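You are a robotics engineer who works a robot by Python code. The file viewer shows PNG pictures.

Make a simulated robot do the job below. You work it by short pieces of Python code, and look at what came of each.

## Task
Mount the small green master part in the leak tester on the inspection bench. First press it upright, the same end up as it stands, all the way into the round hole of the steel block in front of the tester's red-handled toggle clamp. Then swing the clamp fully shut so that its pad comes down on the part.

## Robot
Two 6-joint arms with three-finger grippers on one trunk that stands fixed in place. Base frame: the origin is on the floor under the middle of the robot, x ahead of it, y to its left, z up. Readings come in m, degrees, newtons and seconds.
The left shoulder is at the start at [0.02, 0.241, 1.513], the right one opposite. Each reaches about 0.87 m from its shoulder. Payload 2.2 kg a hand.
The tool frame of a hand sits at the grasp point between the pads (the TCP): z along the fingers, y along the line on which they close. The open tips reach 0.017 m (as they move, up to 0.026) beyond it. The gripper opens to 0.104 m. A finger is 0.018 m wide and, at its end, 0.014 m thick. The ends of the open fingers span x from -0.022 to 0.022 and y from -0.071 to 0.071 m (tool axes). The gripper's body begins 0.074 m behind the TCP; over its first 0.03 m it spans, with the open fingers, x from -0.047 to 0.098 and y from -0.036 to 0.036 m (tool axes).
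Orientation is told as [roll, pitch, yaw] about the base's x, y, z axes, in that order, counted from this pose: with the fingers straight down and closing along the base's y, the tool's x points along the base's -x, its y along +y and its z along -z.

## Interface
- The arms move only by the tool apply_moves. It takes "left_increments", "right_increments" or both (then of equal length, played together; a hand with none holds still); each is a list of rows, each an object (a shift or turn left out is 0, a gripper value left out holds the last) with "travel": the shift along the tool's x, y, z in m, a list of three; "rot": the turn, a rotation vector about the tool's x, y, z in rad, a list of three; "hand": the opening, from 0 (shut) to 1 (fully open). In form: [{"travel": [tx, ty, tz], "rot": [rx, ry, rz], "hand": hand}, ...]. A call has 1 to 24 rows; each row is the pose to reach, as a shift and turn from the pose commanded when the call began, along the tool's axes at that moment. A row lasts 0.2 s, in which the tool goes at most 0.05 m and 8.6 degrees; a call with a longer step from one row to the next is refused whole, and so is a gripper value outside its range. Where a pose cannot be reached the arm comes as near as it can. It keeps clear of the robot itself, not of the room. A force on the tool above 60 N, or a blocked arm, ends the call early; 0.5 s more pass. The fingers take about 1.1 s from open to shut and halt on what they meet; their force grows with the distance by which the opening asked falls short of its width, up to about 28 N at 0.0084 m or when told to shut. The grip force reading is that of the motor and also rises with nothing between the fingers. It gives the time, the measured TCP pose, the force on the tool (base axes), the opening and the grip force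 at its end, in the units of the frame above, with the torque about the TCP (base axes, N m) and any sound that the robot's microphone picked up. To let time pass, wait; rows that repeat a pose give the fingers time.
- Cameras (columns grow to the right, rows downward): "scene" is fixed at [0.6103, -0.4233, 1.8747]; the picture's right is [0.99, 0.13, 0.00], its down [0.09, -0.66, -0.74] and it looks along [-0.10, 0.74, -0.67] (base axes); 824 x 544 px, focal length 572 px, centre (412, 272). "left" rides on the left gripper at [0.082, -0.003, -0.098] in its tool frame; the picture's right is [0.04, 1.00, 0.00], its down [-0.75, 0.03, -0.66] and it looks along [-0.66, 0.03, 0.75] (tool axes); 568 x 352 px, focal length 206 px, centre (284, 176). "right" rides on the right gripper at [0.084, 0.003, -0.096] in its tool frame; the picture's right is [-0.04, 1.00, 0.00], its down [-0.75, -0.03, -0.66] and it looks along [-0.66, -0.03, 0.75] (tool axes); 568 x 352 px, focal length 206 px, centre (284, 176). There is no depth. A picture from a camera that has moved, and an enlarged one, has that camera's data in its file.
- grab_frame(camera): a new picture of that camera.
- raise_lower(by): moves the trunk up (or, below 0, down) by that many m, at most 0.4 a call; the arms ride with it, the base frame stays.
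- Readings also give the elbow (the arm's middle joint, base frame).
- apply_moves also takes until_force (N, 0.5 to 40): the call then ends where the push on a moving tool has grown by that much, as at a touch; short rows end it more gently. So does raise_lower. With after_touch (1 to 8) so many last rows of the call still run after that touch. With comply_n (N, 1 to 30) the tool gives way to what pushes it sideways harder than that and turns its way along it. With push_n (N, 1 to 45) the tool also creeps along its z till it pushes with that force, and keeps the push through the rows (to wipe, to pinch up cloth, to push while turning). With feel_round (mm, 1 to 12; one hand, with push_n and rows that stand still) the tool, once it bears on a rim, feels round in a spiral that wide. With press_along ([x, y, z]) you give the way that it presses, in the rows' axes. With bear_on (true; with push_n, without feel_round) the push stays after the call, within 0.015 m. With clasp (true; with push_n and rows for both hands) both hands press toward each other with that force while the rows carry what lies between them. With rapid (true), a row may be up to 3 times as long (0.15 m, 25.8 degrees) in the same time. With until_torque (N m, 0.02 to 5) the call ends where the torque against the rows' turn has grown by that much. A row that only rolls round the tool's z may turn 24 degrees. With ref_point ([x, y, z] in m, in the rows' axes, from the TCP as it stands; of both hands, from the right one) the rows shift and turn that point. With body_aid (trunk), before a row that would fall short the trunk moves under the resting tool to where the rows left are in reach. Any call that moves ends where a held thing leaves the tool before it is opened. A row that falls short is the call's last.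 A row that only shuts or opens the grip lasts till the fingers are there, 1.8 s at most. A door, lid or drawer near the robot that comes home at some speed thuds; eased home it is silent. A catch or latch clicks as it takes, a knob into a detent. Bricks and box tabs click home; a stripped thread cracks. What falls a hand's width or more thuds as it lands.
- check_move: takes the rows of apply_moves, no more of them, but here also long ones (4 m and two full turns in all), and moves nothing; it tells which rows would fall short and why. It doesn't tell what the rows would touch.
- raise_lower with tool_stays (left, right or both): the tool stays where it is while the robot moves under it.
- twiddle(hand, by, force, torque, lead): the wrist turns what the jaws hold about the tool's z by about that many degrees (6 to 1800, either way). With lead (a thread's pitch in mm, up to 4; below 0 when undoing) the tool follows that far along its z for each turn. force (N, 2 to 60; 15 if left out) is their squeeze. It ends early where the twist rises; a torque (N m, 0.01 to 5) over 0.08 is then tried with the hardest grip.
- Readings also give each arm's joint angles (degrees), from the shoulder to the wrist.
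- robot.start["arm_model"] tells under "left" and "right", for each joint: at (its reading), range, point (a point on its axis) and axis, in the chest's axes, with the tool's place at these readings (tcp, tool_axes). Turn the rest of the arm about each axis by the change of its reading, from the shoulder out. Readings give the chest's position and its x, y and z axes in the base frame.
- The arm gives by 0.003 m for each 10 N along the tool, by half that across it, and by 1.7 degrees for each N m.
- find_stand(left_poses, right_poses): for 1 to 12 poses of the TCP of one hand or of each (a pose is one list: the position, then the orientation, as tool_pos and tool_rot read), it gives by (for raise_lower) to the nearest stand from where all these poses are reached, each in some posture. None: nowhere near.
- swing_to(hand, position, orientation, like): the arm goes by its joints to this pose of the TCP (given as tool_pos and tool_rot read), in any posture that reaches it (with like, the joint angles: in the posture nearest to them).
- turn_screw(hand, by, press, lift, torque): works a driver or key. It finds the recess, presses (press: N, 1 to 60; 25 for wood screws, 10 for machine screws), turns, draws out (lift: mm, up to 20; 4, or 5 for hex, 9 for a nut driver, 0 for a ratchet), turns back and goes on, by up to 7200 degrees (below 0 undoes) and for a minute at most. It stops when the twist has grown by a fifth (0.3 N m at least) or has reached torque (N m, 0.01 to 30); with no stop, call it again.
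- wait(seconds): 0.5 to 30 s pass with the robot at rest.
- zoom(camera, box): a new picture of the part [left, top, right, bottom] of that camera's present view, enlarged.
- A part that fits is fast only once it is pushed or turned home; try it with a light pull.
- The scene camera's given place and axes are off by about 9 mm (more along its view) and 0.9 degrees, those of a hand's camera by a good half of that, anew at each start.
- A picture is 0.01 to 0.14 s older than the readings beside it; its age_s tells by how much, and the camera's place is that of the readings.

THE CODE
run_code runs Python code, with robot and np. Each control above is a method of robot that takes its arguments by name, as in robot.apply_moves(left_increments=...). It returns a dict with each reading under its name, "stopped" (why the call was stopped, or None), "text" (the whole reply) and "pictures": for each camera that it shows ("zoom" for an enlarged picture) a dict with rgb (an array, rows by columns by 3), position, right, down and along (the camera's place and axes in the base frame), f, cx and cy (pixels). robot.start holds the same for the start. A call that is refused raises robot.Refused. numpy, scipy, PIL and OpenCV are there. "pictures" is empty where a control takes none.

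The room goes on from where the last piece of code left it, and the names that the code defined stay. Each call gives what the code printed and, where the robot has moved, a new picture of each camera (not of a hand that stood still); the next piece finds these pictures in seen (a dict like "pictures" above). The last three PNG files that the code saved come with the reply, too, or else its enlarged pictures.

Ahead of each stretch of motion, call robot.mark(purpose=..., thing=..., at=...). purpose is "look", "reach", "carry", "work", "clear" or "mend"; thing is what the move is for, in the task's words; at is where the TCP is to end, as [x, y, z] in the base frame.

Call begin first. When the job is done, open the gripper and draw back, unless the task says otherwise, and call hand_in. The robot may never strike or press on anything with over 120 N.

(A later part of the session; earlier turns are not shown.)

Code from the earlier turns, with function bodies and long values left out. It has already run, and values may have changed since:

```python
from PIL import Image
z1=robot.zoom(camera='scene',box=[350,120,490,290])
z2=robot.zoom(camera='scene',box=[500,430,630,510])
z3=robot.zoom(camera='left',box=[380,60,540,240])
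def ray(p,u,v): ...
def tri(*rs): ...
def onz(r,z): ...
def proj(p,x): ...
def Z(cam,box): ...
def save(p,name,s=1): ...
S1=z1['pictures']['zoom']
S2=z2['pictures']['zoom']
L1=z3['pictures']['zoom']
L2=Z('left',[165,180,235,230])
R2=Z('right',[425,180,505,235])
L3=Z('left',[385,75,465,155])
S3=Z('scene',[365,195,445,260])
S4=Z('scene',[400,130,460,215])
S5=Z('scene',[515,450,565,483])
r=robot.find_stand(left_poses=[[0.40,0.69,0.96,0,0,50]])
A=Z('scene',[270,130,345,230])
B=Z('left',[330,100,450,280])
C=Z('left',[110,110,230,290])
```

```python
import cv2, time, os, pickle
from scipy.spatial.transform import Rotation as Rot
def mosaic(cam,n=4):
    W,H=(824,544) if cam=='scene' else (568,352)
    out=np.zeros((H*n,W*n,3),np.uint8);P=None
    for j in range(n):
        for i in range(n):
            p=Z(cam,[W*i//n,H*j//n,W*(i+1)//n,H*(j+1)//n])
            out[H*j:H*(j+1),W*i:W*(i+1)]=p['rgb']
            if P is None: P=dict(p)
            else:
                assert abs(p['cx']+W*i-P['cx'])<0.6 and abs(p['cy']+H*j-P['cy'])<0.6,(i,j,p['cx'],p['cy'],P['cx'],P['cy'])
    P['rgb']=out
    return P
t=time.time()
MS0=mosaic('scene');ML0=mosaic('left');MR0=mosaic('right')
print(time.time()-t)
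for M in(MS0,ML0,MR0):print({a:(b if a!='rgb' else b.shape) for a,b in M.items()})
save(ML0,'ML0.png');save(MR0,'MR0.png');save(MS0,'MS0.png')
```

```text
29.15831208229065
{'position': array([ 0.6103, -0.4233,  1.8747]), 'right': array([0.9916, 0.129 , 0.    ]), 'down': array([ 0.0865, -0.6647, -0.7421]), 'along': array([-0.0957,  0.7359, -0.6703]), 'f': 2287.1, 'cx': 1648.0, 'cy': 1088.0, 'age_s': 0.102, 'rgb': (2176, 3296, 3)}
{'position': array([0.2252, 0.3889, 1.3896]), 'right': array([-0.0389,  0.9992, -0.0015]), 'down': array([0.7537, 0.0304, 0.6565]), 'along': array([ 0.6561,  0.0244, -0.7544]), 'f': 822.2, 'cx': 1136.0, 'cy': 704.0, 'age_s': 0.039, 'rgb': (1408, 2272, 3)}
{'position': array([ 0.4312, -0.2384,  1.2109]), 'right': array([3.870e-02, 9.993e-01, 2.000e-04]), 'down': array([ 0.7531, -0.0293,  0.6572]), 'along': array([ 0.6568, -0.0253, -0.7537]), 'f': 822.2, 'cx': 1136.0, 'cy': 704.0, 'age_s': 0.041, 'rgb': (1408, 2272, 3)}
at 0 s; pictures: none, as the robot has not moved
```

View /workdir/runs/start0/ML0.png

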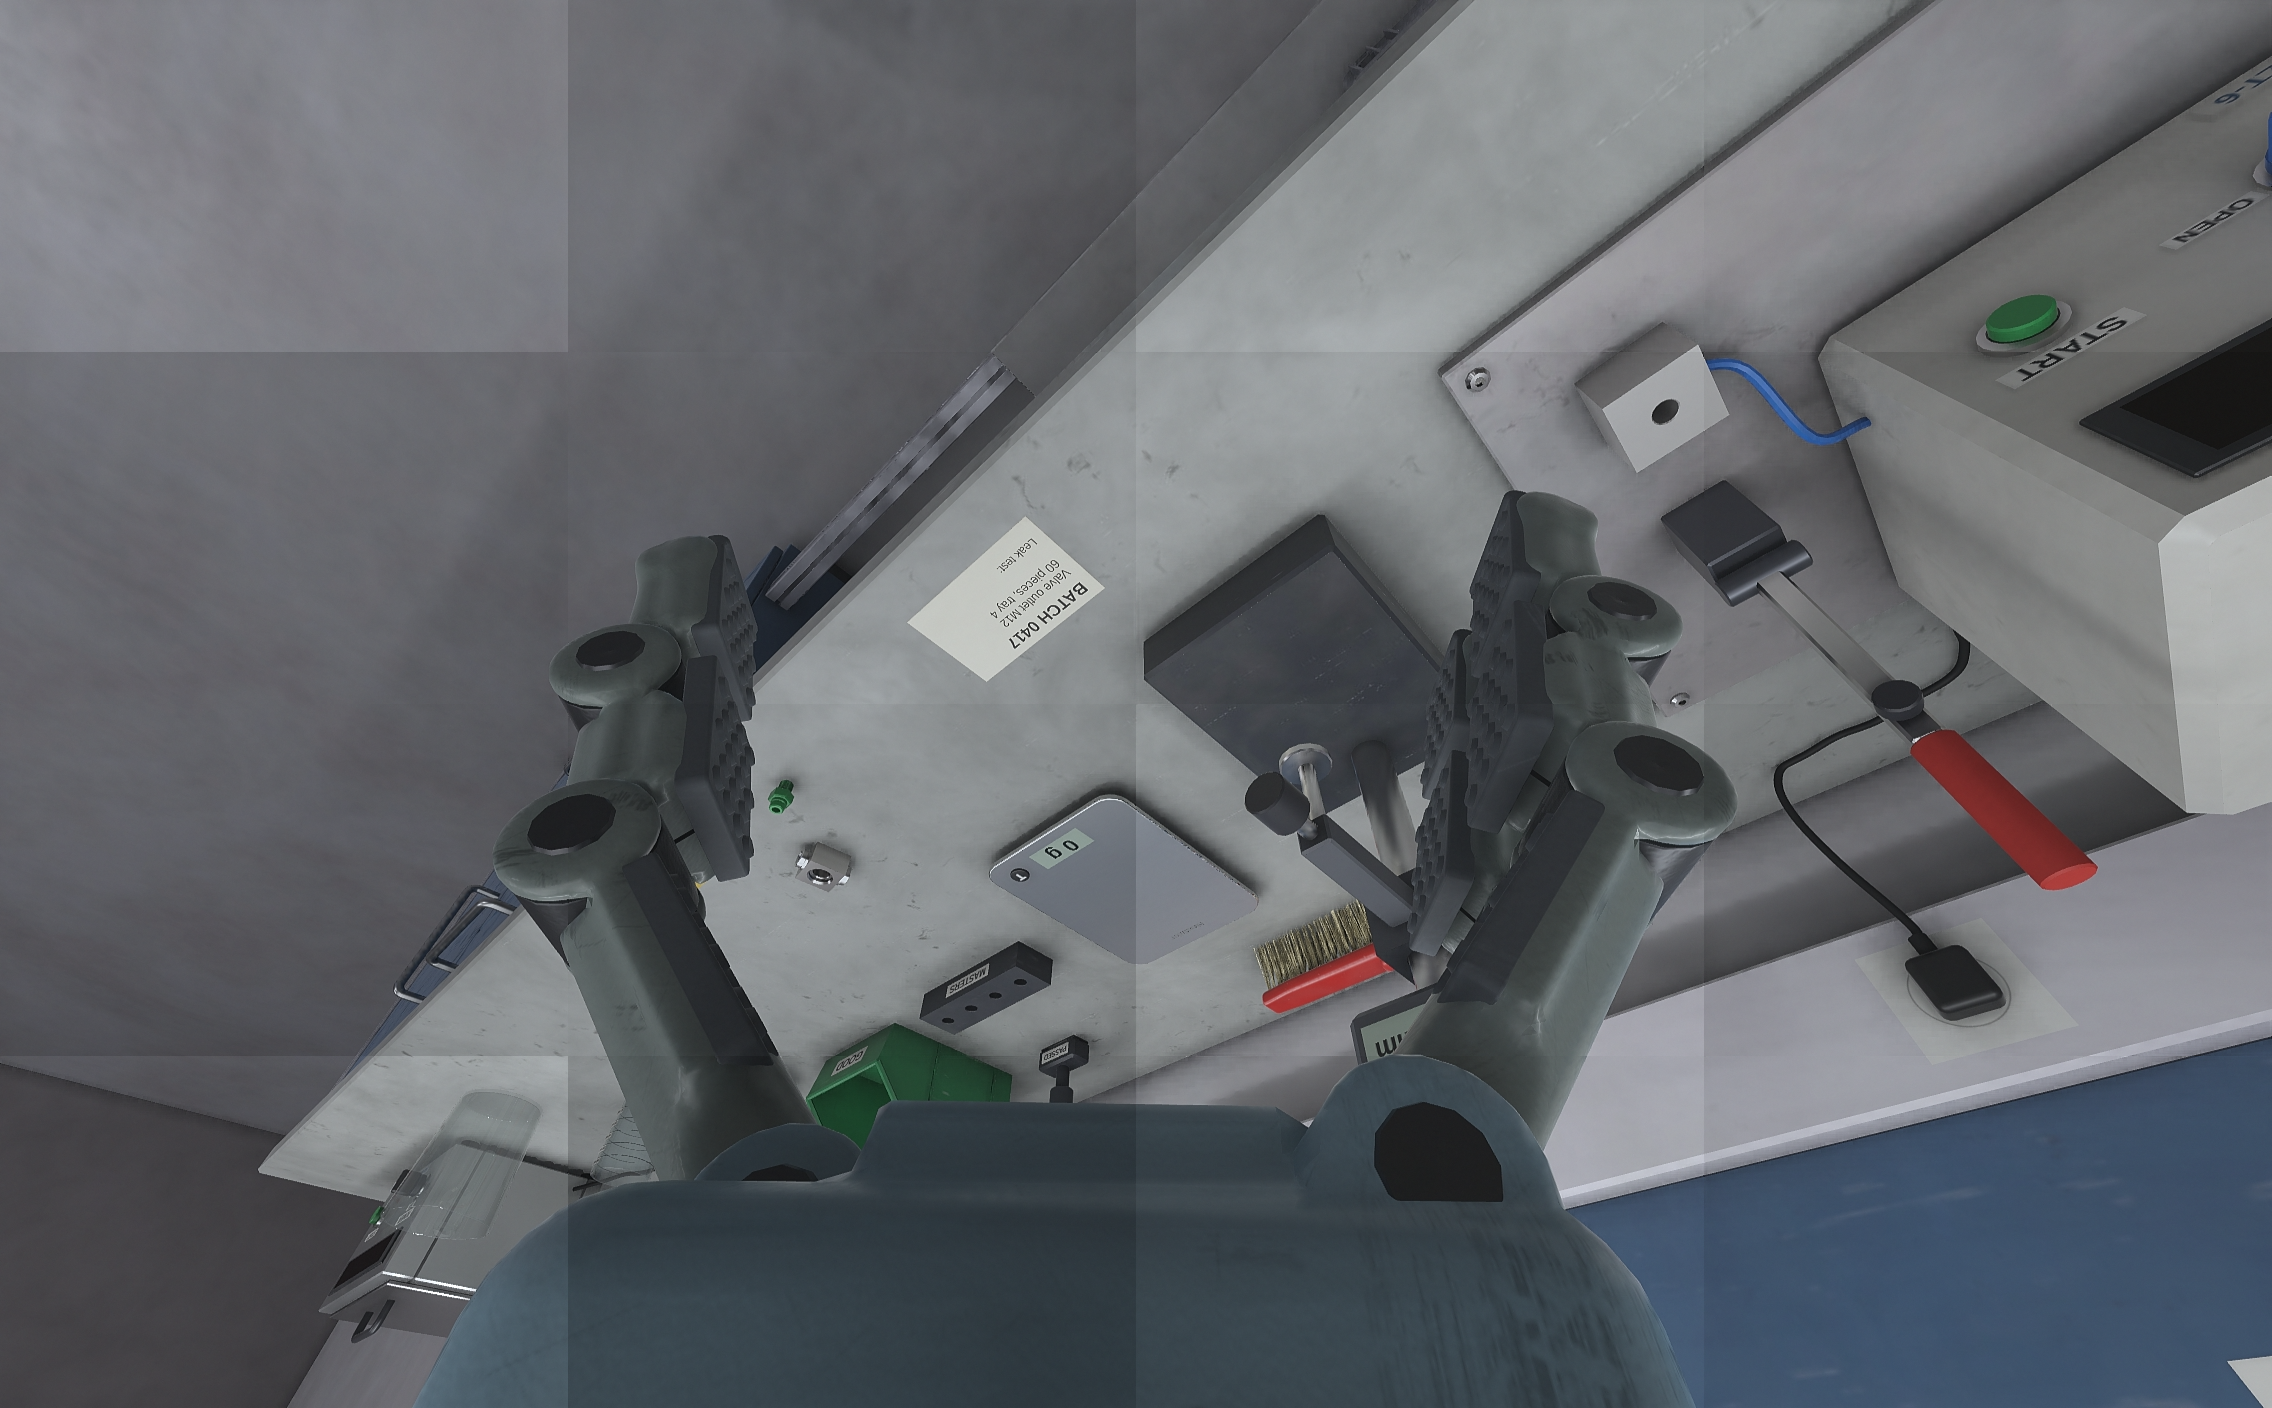

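View /workdir/runs/start0/MS0.png

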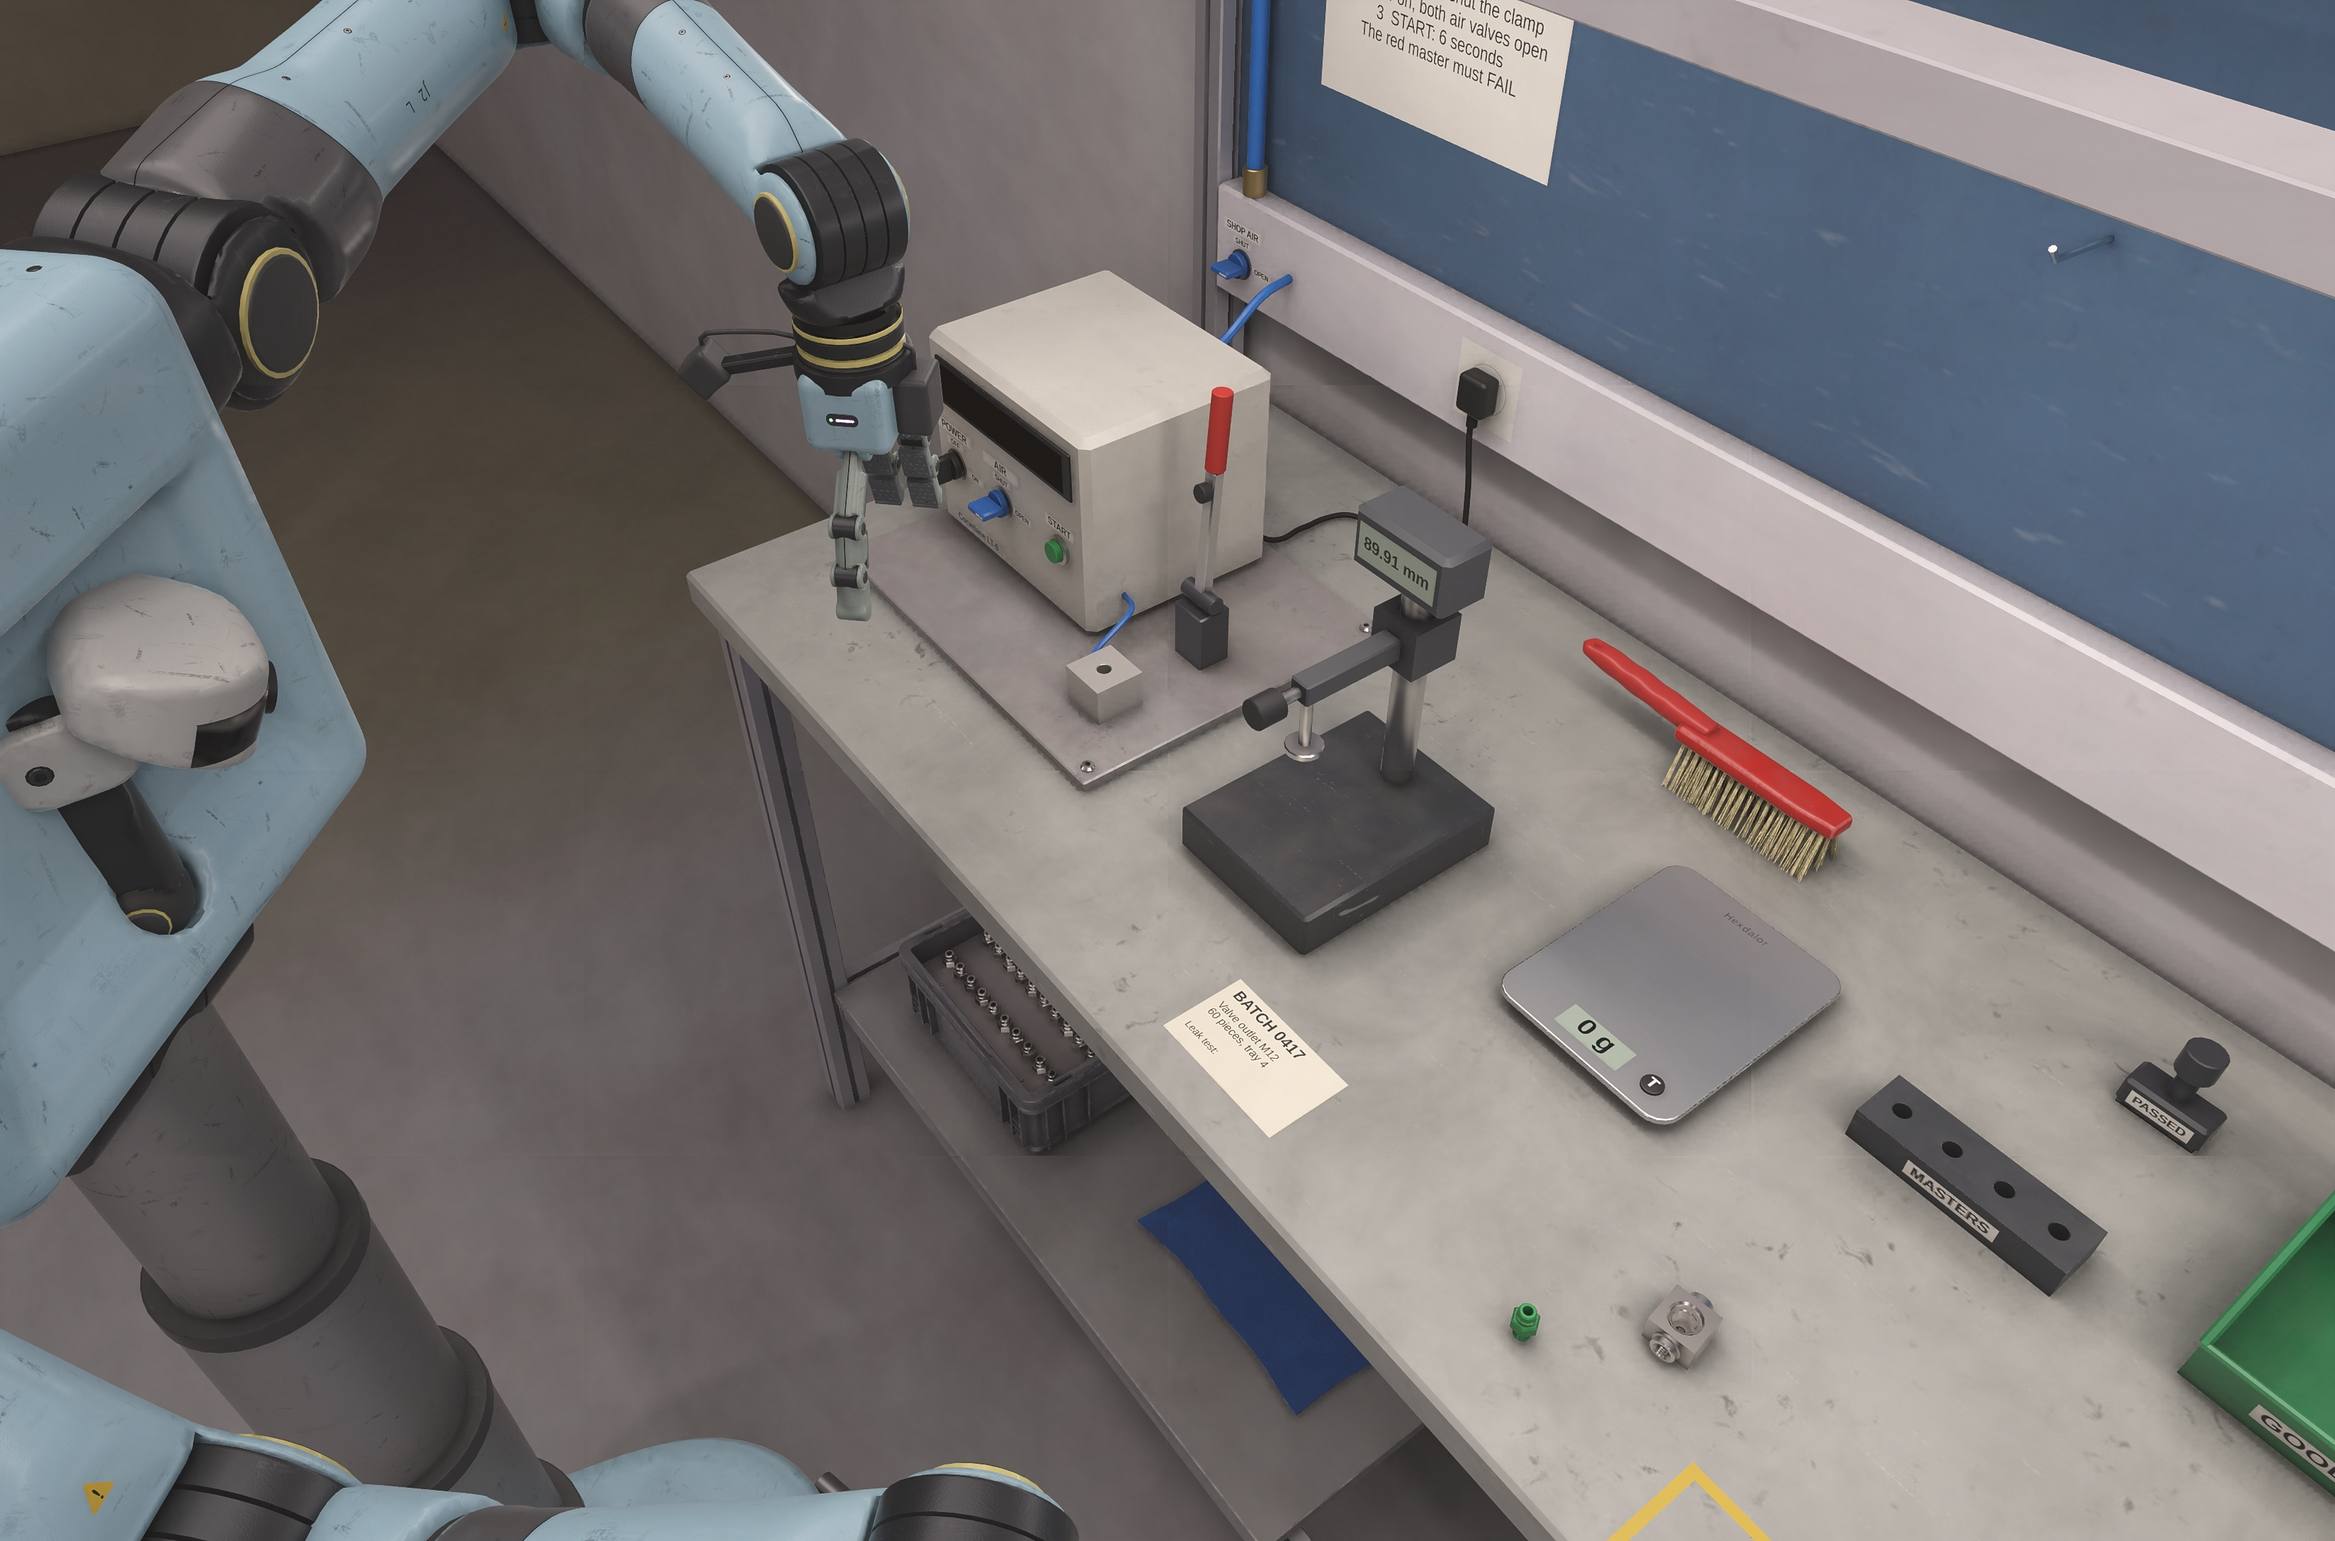

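View /workdir/runs/start0/MR0.png

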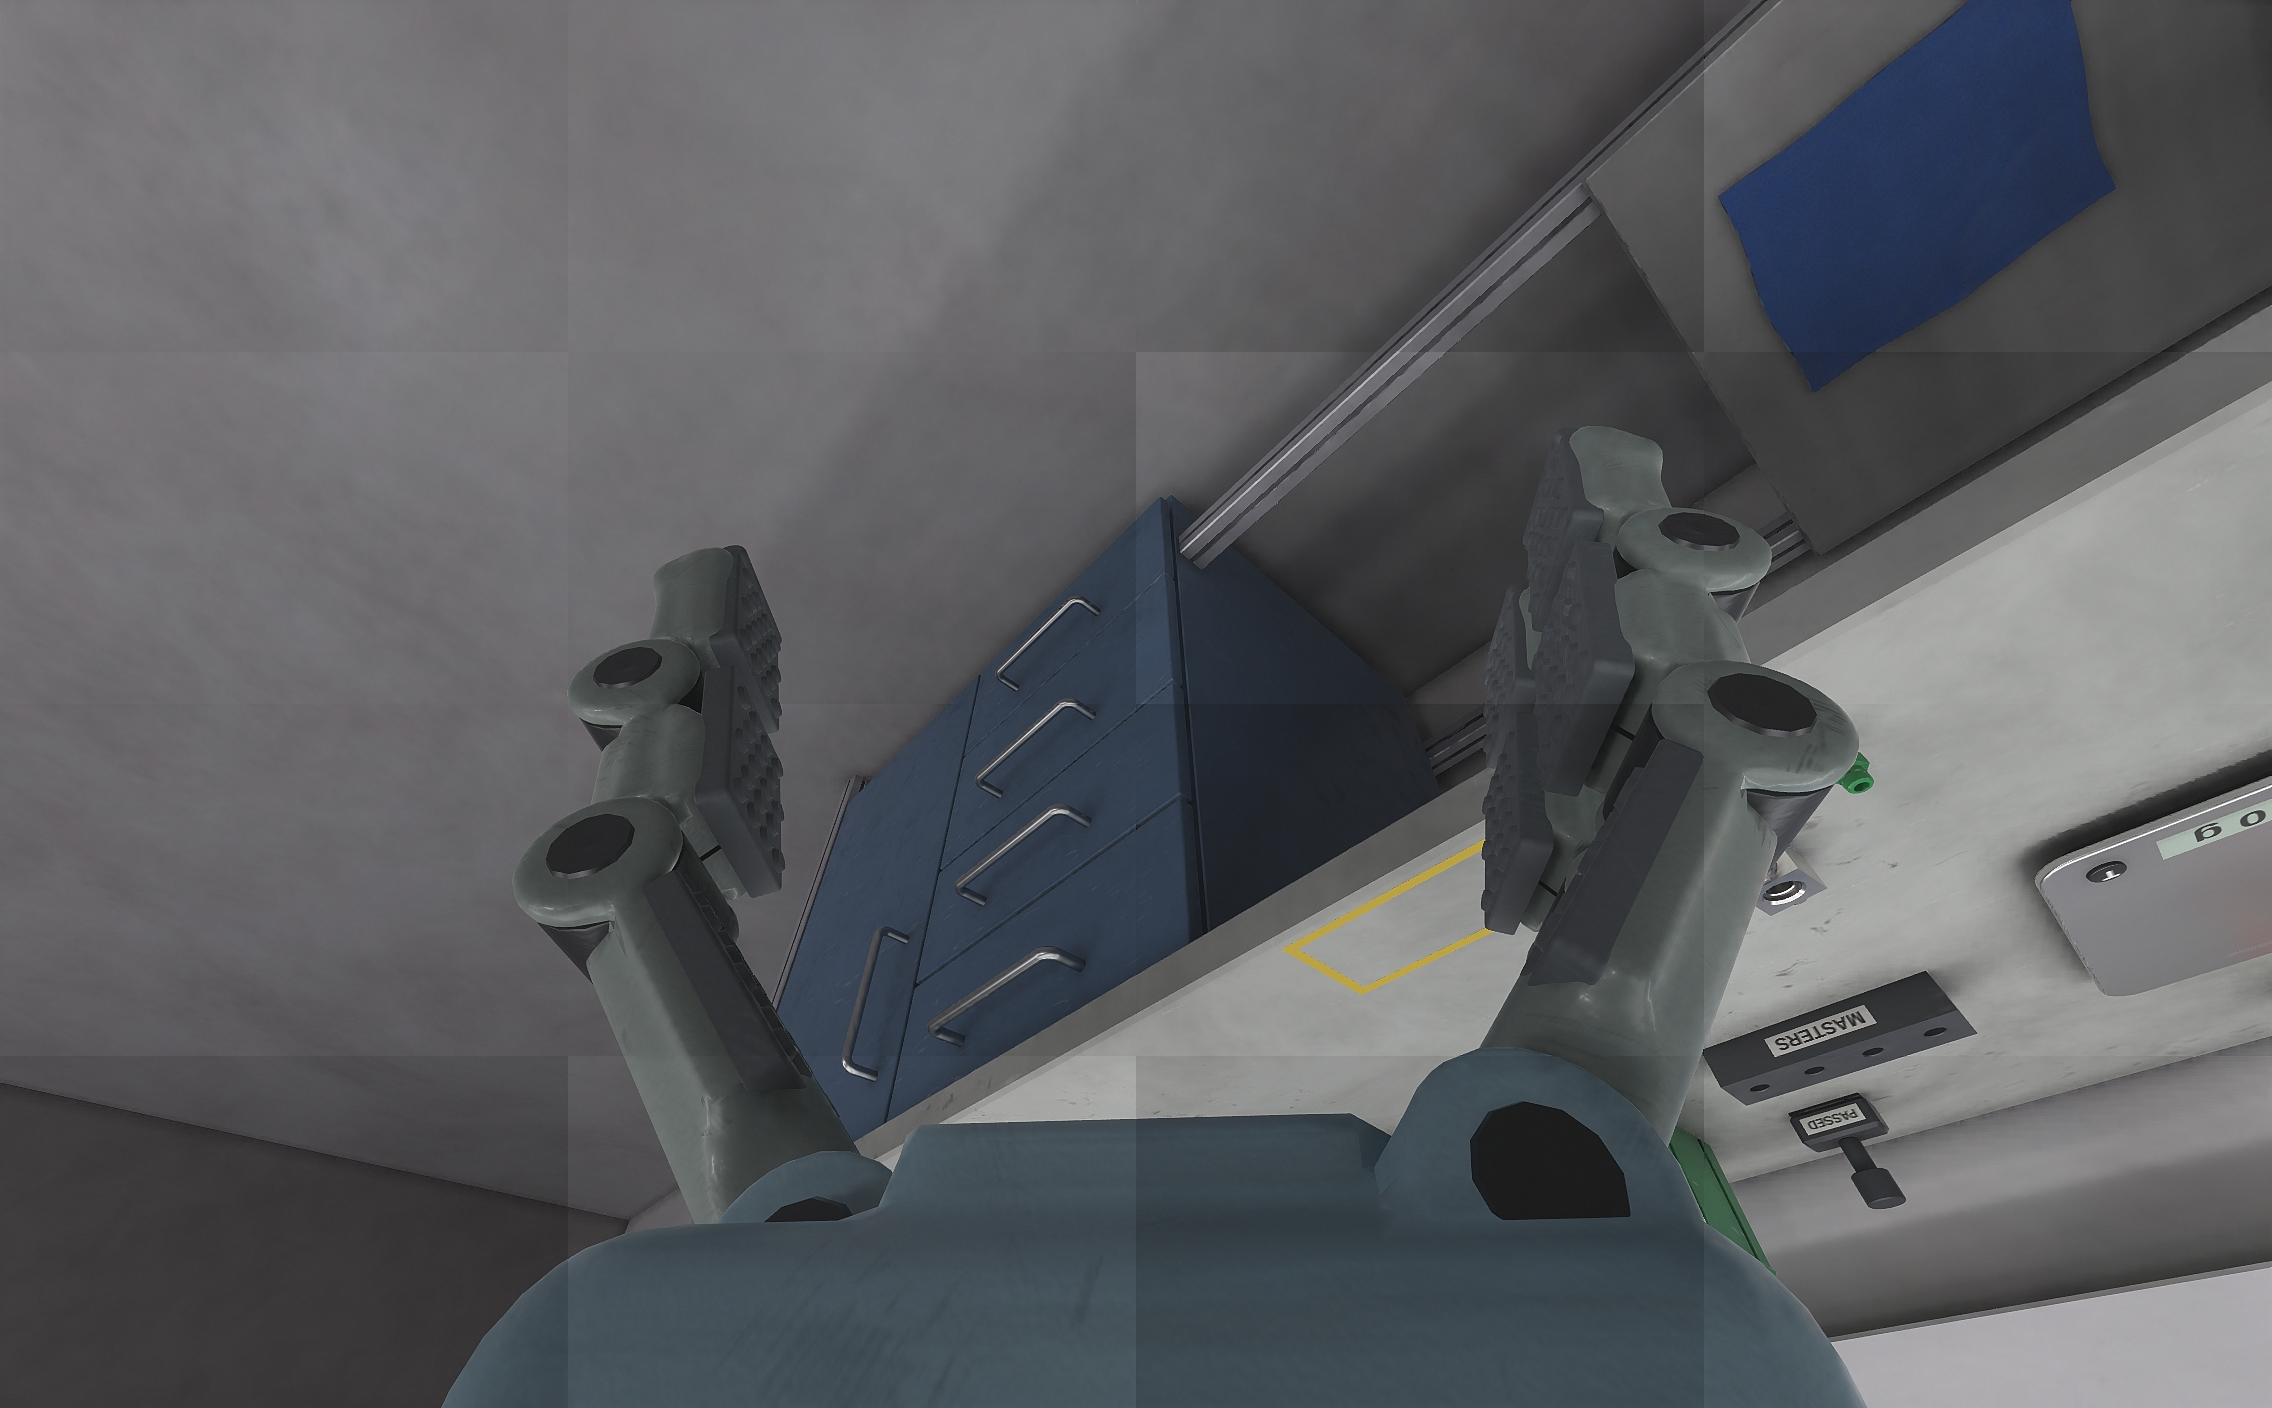

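```python
from scipy.optimize import least_squares
R0=np.diag([-1.,1,-1])
def rpy2R(r): return Rot.from_euler('xyz',r,degrees=True).as_matrix()@R0
def R2rpy(R): return Rot.from_matrix(R@R0).as_euler('xyz',degrees=True)
def camR(p):
    M=np.array([p['right'],p['down'],p['along']]).T
    U,_,V=np.linalg.svd(M);return U@V
for p in (S1,S2,S3,S4,S5,MS0,A):p['cam']='scene'
for p in (L1,L2,L3,ML0,B,C):p['cam']='left'
for p in (R2,MR0):p['cam']='right'
k=3296/2375
obs={}
def add(n,p,u,v,s=1.0): obs.setdefault(n,[]).append((p,u,v,s))
def addS(n,u,v): add(n,MS0,u*k,v*k,1.5)
for n,s,l,r in [('pA',(1262,996),(1104,588),None),('pB',(1371,1104),(987,681),None),('pC',(1291,1157),(908,622),None),('pD',(1184,1043),(1025,517),None),
 ('scr1',(1106,779),(1478,381),None),('scr2',(1389,637),(1681,701),None),('T',(1681,1103),(1019,875),(2106,872)),
 ('m1',(1934,1130),(1020,982),(1935,1031)),('m2',(1985,1169),(995,995),(1873,1052)),('m3',(2038,1210),(971,1008),(1814,1070)),('m4',(2094,1253),(948,1020),(1759,1088)),
 ('cloth',(1319,1440),None,(1719,197)),('htop',(1244,399),(2069,877),None)]:
    addS(n,*s)
    if l:add(n,ML0,*l)
    if r:add(n,MR0,*r)
for n,s,l in [('b1',(302,274),(316,127)),('b2',(396,354),(215,190)),('b3',(265,417),(177,119)),('b4',(171,335),(283,50)),('hole',(283.5,344),(246,122.5))]:
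    add(n,S3,*s,2);add(n,L3,*l)
add('top',S5,400,210,3);add('top',L2,242,158,1.5);add('top',R2,288,106,1.5)
add('metal',S2,601,243,2);add('metal',L2,320,275,2);add('metal',R2,161,276,2)
cams=['scene','left','right']
corr={c:np.zeros(6) for c in cams}
def cp(p,c=None):
    c=corr[p['cam']] if c is None else c
    R=camR(p);q=dict(p);q['position']=np.array(p['position'])+R@c[:3]
    R=R@Rot.from_rotvec(c[3:6]).as_matrix();q['right'],q['down'],q['along']=R.T
    return q
levels=[['pA','pB','pC','pD'],['b1','b2','b3','b4','hole'],['m1','m2','m3','m4'],['scr1','scr2']]
# lines of known direction in pictures: (pic,p1,p2,kind)
lines=[(MS0,np.array((699,585))*k,np.array((1595,1567))*k,'e'),(MS0,np.array((1293,170))*k,np.array((2375,764))*k,'e'),
       (ML0,(1473,0),(259,1168),'e')]
def BA(extra=None,verbose=True):
    names=[n for n in obs if len(obs[n])>1]
    X0=np.array([tri(*[ray(cp(p),u,v) for p,u,v,s in obs[n]])[0] for n in names])
    def res(x,det=False):
        cs={c:x[6*i:6*i+6] for i,c in enumerate(cams)}
        X=dict(zip(names,x[18:].reshape(-1,3)))
        r=[cs['scene']/np.array([.005,.005,.009,.009,.009,.009]),cs['left']/np.array([.003,.003,.004,.005,.005,.005]),cs['right']/np.array([.003,.003,.004,.005,.005,.005])]
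        cache={}
        for n in names:
            for p,u,v,s in obs[n]:
                if id(p) not in cache: cache[id(p)]=cp(p,cs[p['cam']])
                e=(proj(cache[id(p)],X[n])-(u,v))/s
                r.append(e)
                if det and np.abs(e).max()>2: print('  big',n,p['cam'],e.round(1))
        for L in levels:
            z=np.array([X[n][2] for n in L if n in X]);r.append((z-z.mean())/0.0003)
        if extra: r+=extra(cs,X)
        return np.concatenate(r)
    s=least_squares(res,np.r_[np.concatenate([corr[c] for c in cams]),X0.ravel()],loss='soft_l1',f_scale=2,x_scale=0.001)
    for i,c in enumerate(cams):corr[c]=s.x[6*i:6*i+6]
    cov=np.linalg.inv(s.jac.T@s.jac);sd=np.sqrt(np.diag(cov))
    X=dict(zip(names,s.x[18:].reshape(-1,3)))
    if verbose:
        res(s.x,True);print('cost',s.cost)
        for i,c in enumerate(cams):print(c,(corr[c][:3]*1e3).round(1),np.degrees(corr[c][3:]).round(2),(sd[6*i:6*i+3]*1e3).round(1))
        for i,n in enumerate(names):print(n,X[n].round(4),(sd[18+3*i:21+3*i]*1e3).round(1))
    return X
X=BA()
for a,b in [('pA','pB'),('pB','pC'),('b1','b2'),('b2','b3'),('b3','b4'),('b4','b1'),('m1','m4'),('scr1','scr2')]:
    d=X[b]-X[a];print(a,b,np.linalg.norm(d).round(4),np.degrees(np.arctan2(d[1],d[0])).round(1))
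```

```text
cost 8.350073200900784
scene [-7.9 -0.4 -2.6] [-0.95 -0.65 -0.05] [4.2 3.6 5.6]
left [ 0.5 -1.2  1.7] [ 0.03  0.07 -0.1 ] [2.9 2.6 3.3]
right [0.  3.  1.3] [0.08 0.1  0.44] [2.7 2.6 3.3]
pA [0.5408 0.3794 0.9025] [3.4 3.5 4. ]
pB [0.6286 0.2911 0.9024] [3.6 3.3 4. ]
pC [0.5759 0.2387 0.9025] [3.4 3.1 4. ]
pD [0.4882 0.327  0.9025] [3.2 3.3 4. ]
scr1 [0.3844 0.5885 0.9167] [3.4 4.4 4.6]
scr2 [0.6142 0.8167 0.9167] [4.5 6.2 4.6]
T [0.8435 0.3067 0.9208] [4.5 3.7 4.3]
m1 [1.0105 0.2998 0.9308] [5.5 4.  4.5]
m2 [1.0384 0.272  0.9309] [5.7 3.9 4.5]
m3 [1.0661 0.2438 0.9308] [5.9 3.9 4.5]
m4 [1.0942 0.2157 0.9308] [6.1 3.9 4.5]
cloth [0.6176 0.3468 0.2573] [ 5.2 11.6 21. ]
htop [0.4777 0.7727 1.1842] [3.7 5.2 3.5]
b1 [0.385  0.7143 0.9513] [3.6 5.2 4.4]
b2 [0.4194 0.6796 0.9513] [3.6 5.  4.4]
b3 [0.3845 0.6452 0.9512] [3.5 4.7 4.4]
b4 [0.3502 0.6804 0.9513] [3.5 5.  4.4]
hole [0.3846 0.6795 0.9513] [3.6 5.  4.4]
top [0.7499 0.1121 0.9319] [3.9 3.1 4. ]
metal [0.8496 0.1248 0.9234] [4.5 3.3 4.2]
pA pB 0.1245 -45.1
pB pC 0.0744 -135.1
b1 b2 0.0489 -45.2
b2 b3 0.049 -135.5
b3 b4 0.0491 134.3
b4 b1 0.0486 44.3
m1 m4 0.1186 -45.1
scr1 scr2 0.3239 44.8
at 0 s; pictures: none, as the robot has not moved
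```

```python
s5=cp(S5);top=X['top']
tp=[(323,193),(302,266),(367,330),(451,319),(470,243)];bt={1:(295,299),2:(360,361),3:(442,351)}
def f(x):
    a,r,h1,h2=x;o=[]
    for i,uv in enumerate(tp):
        an=a+i*np.pi/3
        o+=list(proj(s5,top+[r*np.cos(an),r*np.sin(an),-h1])-uv)
        if i in bt:o+=list(proj(s5,top+[r*np.cos(an),r*np.sin(an),-h2])-bt[i])
    return o
s=least_squares(f,[2.4,.01,.01,.018],x_scale=[1,.01,.01,.01]);print(np.degrees(s.x[0]),s.x[1:],np.round(s.fun,1))
def draw(p,curves,name,sc=1):
    im=cv2.resize(p['rgb'],None,fx=sc,fy=sc,interpolation=cv2.INTER_CUBIC);q=cp(p)
    for c in curves:
        pts=np.array([proj(q,x) for x in c])*sc-0.5
        cv2.polylines(im,[np.round(pts*16).astype(np.int32)],False,(255,40,40),1,cv2.LINE_AA,4)
    Image.fromarray(im).save(name)
def circ(c,r,n=24,a0=0): return [np.array(c)+[r*np.cos(a0+t),r*np.sin(a0+t),0] for t in np.linspace(0,2*np.pi,n+1)]
cv=[circ(top,.0055),circ(top-[0,0,s.x[2]],s.x[1],6,s.x[0]),circ(top-[0,0,s.x[3]],s.x[1],6,s.x[0]),circ(top-[0,0,.03],.006)]
draw(S5,cv,'a.png',2)
L4=Z('left',[183,191,208,207]);L4['cam']='left';draw(L4,cv,'b.png',2)
# clamp
print('pivot near end',tri(ray(cp(S3),614,160),ray(cp(L3),312,322)))
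print('pad',tri(ray(cp(S4),373,283),ray(cp(ML0),1897,695)))
print('red start',tri(ray(cp(S4),405,230),ray(cp(ML0),1935,743)))
print('bar root',tri(ray(cp(S3),562,112),ray(cp(L3),359,304)))
print('post corner',tri(ray(cp(S3),567,350),ray(cp(L3),240,241)),tri(ray(cp(S3),493,291),ray(cp(L3),310,198)))
print('box bottom corner',tri(ray(cp(S3),230,233),ray(cp(L3),427,39)),tri(ray(cp(S3),262,235),ray(cp(L3),414,63)))
print('box top corner',tri(ray(cp(S4),126,185),ray(cp(ML0),2159,542)))
print('gauge knob',tri(ray(cp(S1),484,422),ray(cp(ML0),1264,794)))
print('gauge base',tri(ray(cp(MS0),1203*k,859*k),ray(cp(ML0),1322,515)),tri(ray(cp(MS0),1325*k,970*k),ray(cp(ML0),1144,640)))
print('gauge head',tri(ray(cp(S1),690,311),ray(cp(ML0),1352,1019)))
```

```text
136.14751171596126 [0.00966583 0.01006704 0.01721691] [-0.6 -0.4  0.9  0.9 -0.8 -0.4  0.2  0.1 -1.9  0.7  0.2 -0.8 -0.3 -1.2
 -0.2  0.3]
pivot near end (array([0.47772178, 0.74449436, 0.98118493]), [0.0003, 0.0003])
pad (array([0.46171006, 0.75801972, 1.09186907]), [0.0005, 0.0005])
red start (array([0.47285139, 0.76828107, 1.11137085]), [0.0007, 0.0007])
bar root (array([0.46030632, 0.7549058 , 0.99022764]), [0.0002, 0.0002])
post corner (array([0.46546658, 0.73139164, 0.91559814]), [0.0002, 0.0002]) (array([0.43819105, 0.75899761, 0.91453938]), [0.0002, 0.0002])
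box bottom corner (array([0.3511216 , 0.76892818, 0.92115359]), [0.0001, 0.0001]) (array([0.36196867, 0.76782272, 0.92255346]), [0.0001, 0.0001])
box top corner (array([0.36387039, 0.772931  , 1.11866898]), [0.0003, 0.0003])
gauge knob (array([0.53631902, 0.46804406, 1.09759848]), [0.0004, 0.0004])
gauge base (array([0.47778696, 0.51946095, 0.90234792]), [0.001, 0.001]) (array([0.58544542, 0.40998722, 0.90303274]), [0.0014, 0.0014])
gauge head (array([0.66180197, 0.53013797, 1.15259803]), [0.0006, 0.0006])
at 0 s; pictures: a.png, b.png
```

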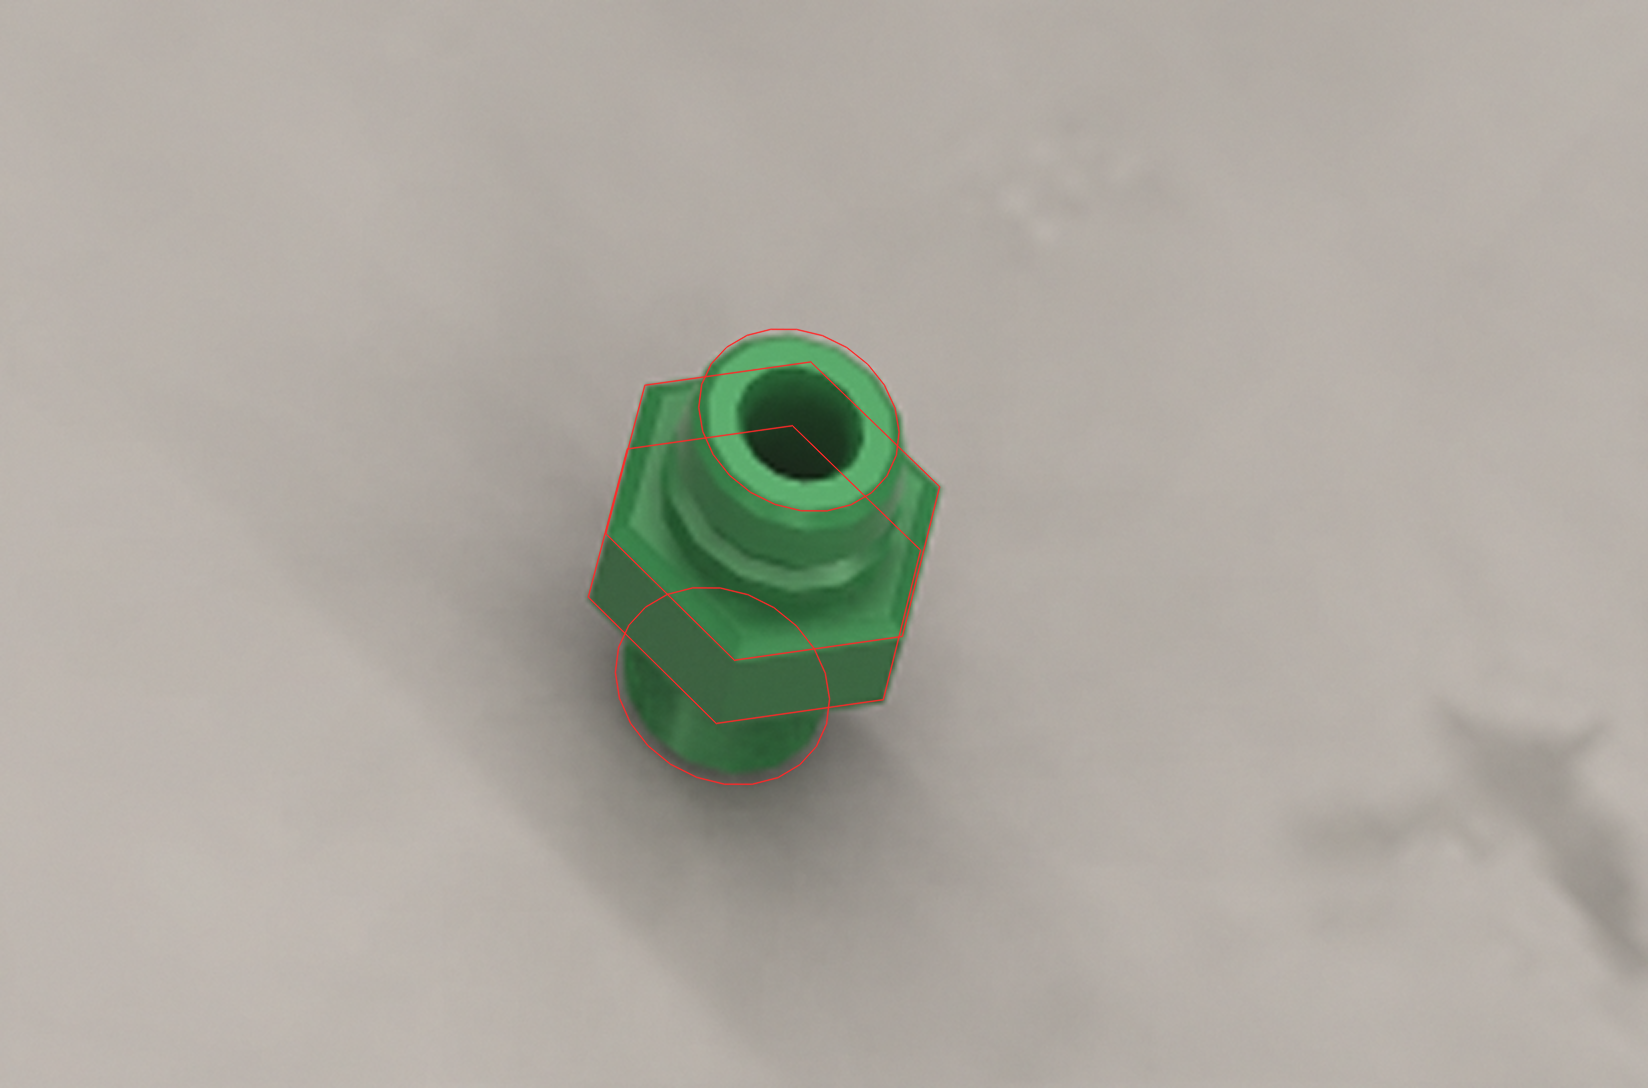

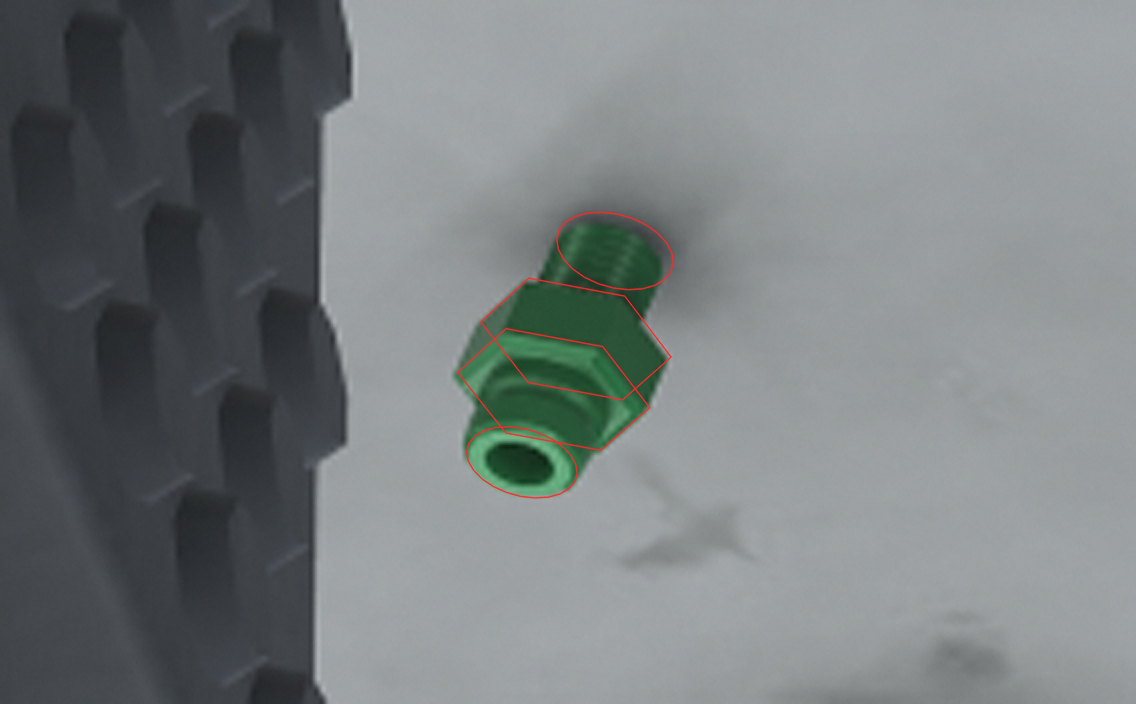

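```python
AM=robot.start['arm_model']['left']
at=np.array(AM['at']);PT=np.array(AM['point']);AX=np.array(AM['axis']);RG=np.array(AM['range'])
J=[0,1,3,4,5,6]
def FK(q,cz):
    R=np.eye(3);t=np.array([0,-0.001,cz]);pts=[]
    for i in range(7):
        pts.append(R@PT[i]+t)
        if i==2: continue
        Ri=Rot.from_rotvec(AX[i]/np.linalg.norm(AX[i])*np.radians(q[i]-at[i])).as_matrix()
        t=t+R@(PT[i]-Ri@PT[i]);R=R@Ri
    return R@np.array(AM['tcp'])+t,R@np.array(AM['tool_axes']).T,pts
def IK(p,R,cz,q0):
    def f(x):
        q=np.zeros(7);q[J]=x;a,b,_=FK(q,cz)
        return np.r_[(a-p)*1000,Rot.from_matrix(b@R.T).as_rotvec()*200]
    s=least_squares(f,np.clip(np.array(q0,float)[J],RG[J,0]+.1,RG[J,1]-.1),bounds=(RG[J,0],RG[J,1]))
    q=np.zeros(7);q[J]=s.x;return q,np.linalg.norm(s.fun)
U=np.array([1,1,0])/2**.5;V=np.array([-1,1,0])/2**.5;K=np.array([0,0,1.])
hexc=X['top']-[0,0,.0135];gp=np.array([.006,0,.023])
for th in (24,26,28,30):
  for cz in (1.13,1.17):
    R=rpy2R([0,-th,15.5]);p=hexc-R@gp
    q,e=IK(p,R,cz,[75,-14,0,30,0,-80,0]);print('grasp',th,cz,p.round(3),q.round(0),round(e,2))
for cz in (1.13,1.23,1.3):
  for th,yaw in ((28,45),(28,15),(0,45)):
    R=rpy2R([0,-th,yaw]);p=X['hole']+[0,0,.005]-R@gp
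    q,e=IK(p,R,cz,[30,50,0,80,40,-80,0]);el=FK(q,cz)[2][3];print('hole',cz,th,yaw,q.round(0),round(e,2),el.round(2))
piv=X['hole']+.11*U+[0,0,.03]
for cz in (1.13,1.23,1.3):
  q=[30,50,0,80,40,-80,0]
  for a in (96,70,45,20,0):
    R=rpy2R([0,-40,45]);p=piv+.18*(-U*np.cos(np.radians(a))+K*np.sin(np.radians(a)))-R@[0,0,.01]
    q,e=IK(p,R,cz,q);el=FK(q,cz)[2][3];print('clamp',cz,a,q.round(0),round(e,2),el.round(2))
e1=onz(ray(cp(MS0),699*k,585*k),.9025);e2=onz(ray(cp(MS0),1595*k,1567*k),.9025);print(e1,e2)
def rows_to(p0,Ra,p1,Rb,n,h=None):
    rv=Rot.from_matrix(Ra.T@Rb).as_rotvec();d=Ra.T@(p1-p0)
    return [dict(travel=list(map(float,d*t)),rot=list(map(float,rv*t))) for t in np.linspace(0,1,n+1)[1:]]
st=robot.start
p0=np.array(st['left_tool_pos']);Ra=rpy2R(st['left_tool_rot'])
R=rpy2R([0,-28,15.5]);p=hexc-R@gp-R[:,2]*.07+[0,0,.38]
print(p,robot.check_move(left_increments=rows_to(p0,Ra,p,R,16))['text'])
```

```text
grasp 24 1.13 [0.746 0.111 0.942] [ 81. -13.   0.  18. -13. -79.  29.] 0.0
grasp 24 1.17 [0.746 0.111 0.942] [ 79. -13.   0.  15. -14. -74.  30.] 0.0
grasp 26 1.13 [0.745 0.111 0.942] [ 76. -14.   0.  28. -16. -82.  27.] 0.0
grasp 26 1.17 [0.745 0.111 0.942] [ 73. -14.   0.  27. -16. -78.  28.] 0.0
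grasp 28 1.13 [0.745 0.111 0.942] [ 73. -15.   0.  35. -17. -83.  27.] 0.0
grasp 28 1.17 [0.745 0.111 0.942] [ 70. -14.   0.  34. -18. -79.  28.] 0.0
grasp 30 1.13 [0.744 0.11  0.941] [ 70. -15.   0.  39. -19. -83.  26.] 0.0
grasp 30 1.17 [0.744 0.11  0.941] [ 67. -15.   0.  38. -20. -79.  27.] 0.0
hole 1.13 28 45 [  8.  90.   0.  91.  71. -86.  47.] 37.82 [0.05 0.58 1.13]
hole 1.13 28 15 [ 10.  90.   0.  79.  87. -82.   4.] 50.68 [0.05 0.58 1.14]
hole 1.13 0 45 [  35.   70.    0.   72.   61. -115.   26.] 11.22 [0.11 0.56 1.05]
hole 1.23 28 45 [-10.  90.   0.  92.  68. -69.  54.] 36.53 [0.05 0.58 1.22]
hole 1.23 28 15 [ -9.  90.   0.  79.  91. -63.   4.] 50.93 [0.05 0.58 1.23]
hole 1.23 0 45 [  26.   66.    0.   69.   59. -106.   25.] 0.0 [0.11 0.55 1.12]
hole 1.3 28 45 [-23.  90.   0.  92.  63. -54.  61.] 21.71 [0.05 0.58 1.29]
hole 1.3 28 15 [-24.  90.   0.  80.  92. -45.   6.] 36.39 [0.05 0.58 1.29]
hole 1.3 0 45 [ 21.  62.   0.  66.  57. -98.  23.] 0.0 [0.1  0.54 1.16]
clamp 1.13 96 [  72.   57.    0.   64.   19. -101.    6.] 0.0 [0.2  0.53 1.1 ]
clamp 1.13 70 [  44.   79.    0.   89.   51. -101.   30.] 0.0 [0.09 0.58 1.11]
clamp 1.13 45 [  30.   90.    0.   99.   64. -101.   46.] 38.34 [0.05 0.58 1.15]
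clamp 1.13 20 [  20.   90.    0.  108.   62. -104.   58.] 73.14 [0.05 0.58 1.14]
clamp 1.13 0 [  7.  90.   0. 112.  57. -98.  69.] 86.21 [0.05 0.58 1.13]
clamp 1.23 96 [ 44.  68.   0.  73.  39. -89.  21.] 0.0 [0.13 0.56 1.16]
clamp 1.23 70 [ 17.  90.   0.  90.  63. -83.  43.] 24.56 [0.05 0.58 1.24]
clamp 1.23 45 [ 12.  90.   0. 101.  61. -92.  55.] 63.19 [0.05 0.58 1.24]
clamp 1.23 20 [ -2.  90.   0. 111.  53. -91.  72.] 83.66 [0.05 0.58 1.23]
clamp 1.23 0 [-17.  90.   0. 115.  42. -83.  85.] 80.55 [0.05 0.58 1.22]
clamp 1.3 96 [ 27.  73.   0.  76.  47. -77.  29.] 0.0 [0.09 0.57 1.22]
clamp 1.3 70 [  5.  90.   0.  90.  61. -75.  49.] 34.24 [0.05 0.58 1.3 ]
clamp 1.3 45 [ -2.  90.   0. 102.  55. -82.  64.] 67.5 [0.05 0.58 1.3 ]
clamp 1.3 20 [-18.  90.   0. 112.  42. -79.  84.] 75.72 [0.05 0.58 1.29]
clamp 1.3 0 [-32.  90.   0. 114.  30. -69.  97.] 61.18 [0.05 0.58 1.28]
[-0.0716844   0.83110291  0.9025    ] [ 0.77426552 -0.01431757  0.9025    ]
[0.71288871 0.10188975 1.383312  ] left hand would fall short: row 3, 4, 5, 6, 7, 8, 9, 10, 11, 12, 13, 14, 15, 16 (row 3: joint 2 at its end (1 is at the shoulder); short by 0.007 m and 0.0 degrees; another posture of the arm reaches the last pose; with body_aid the robot looks for a place from which the rows are in reach)
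at 0 s; pictures: scene
```

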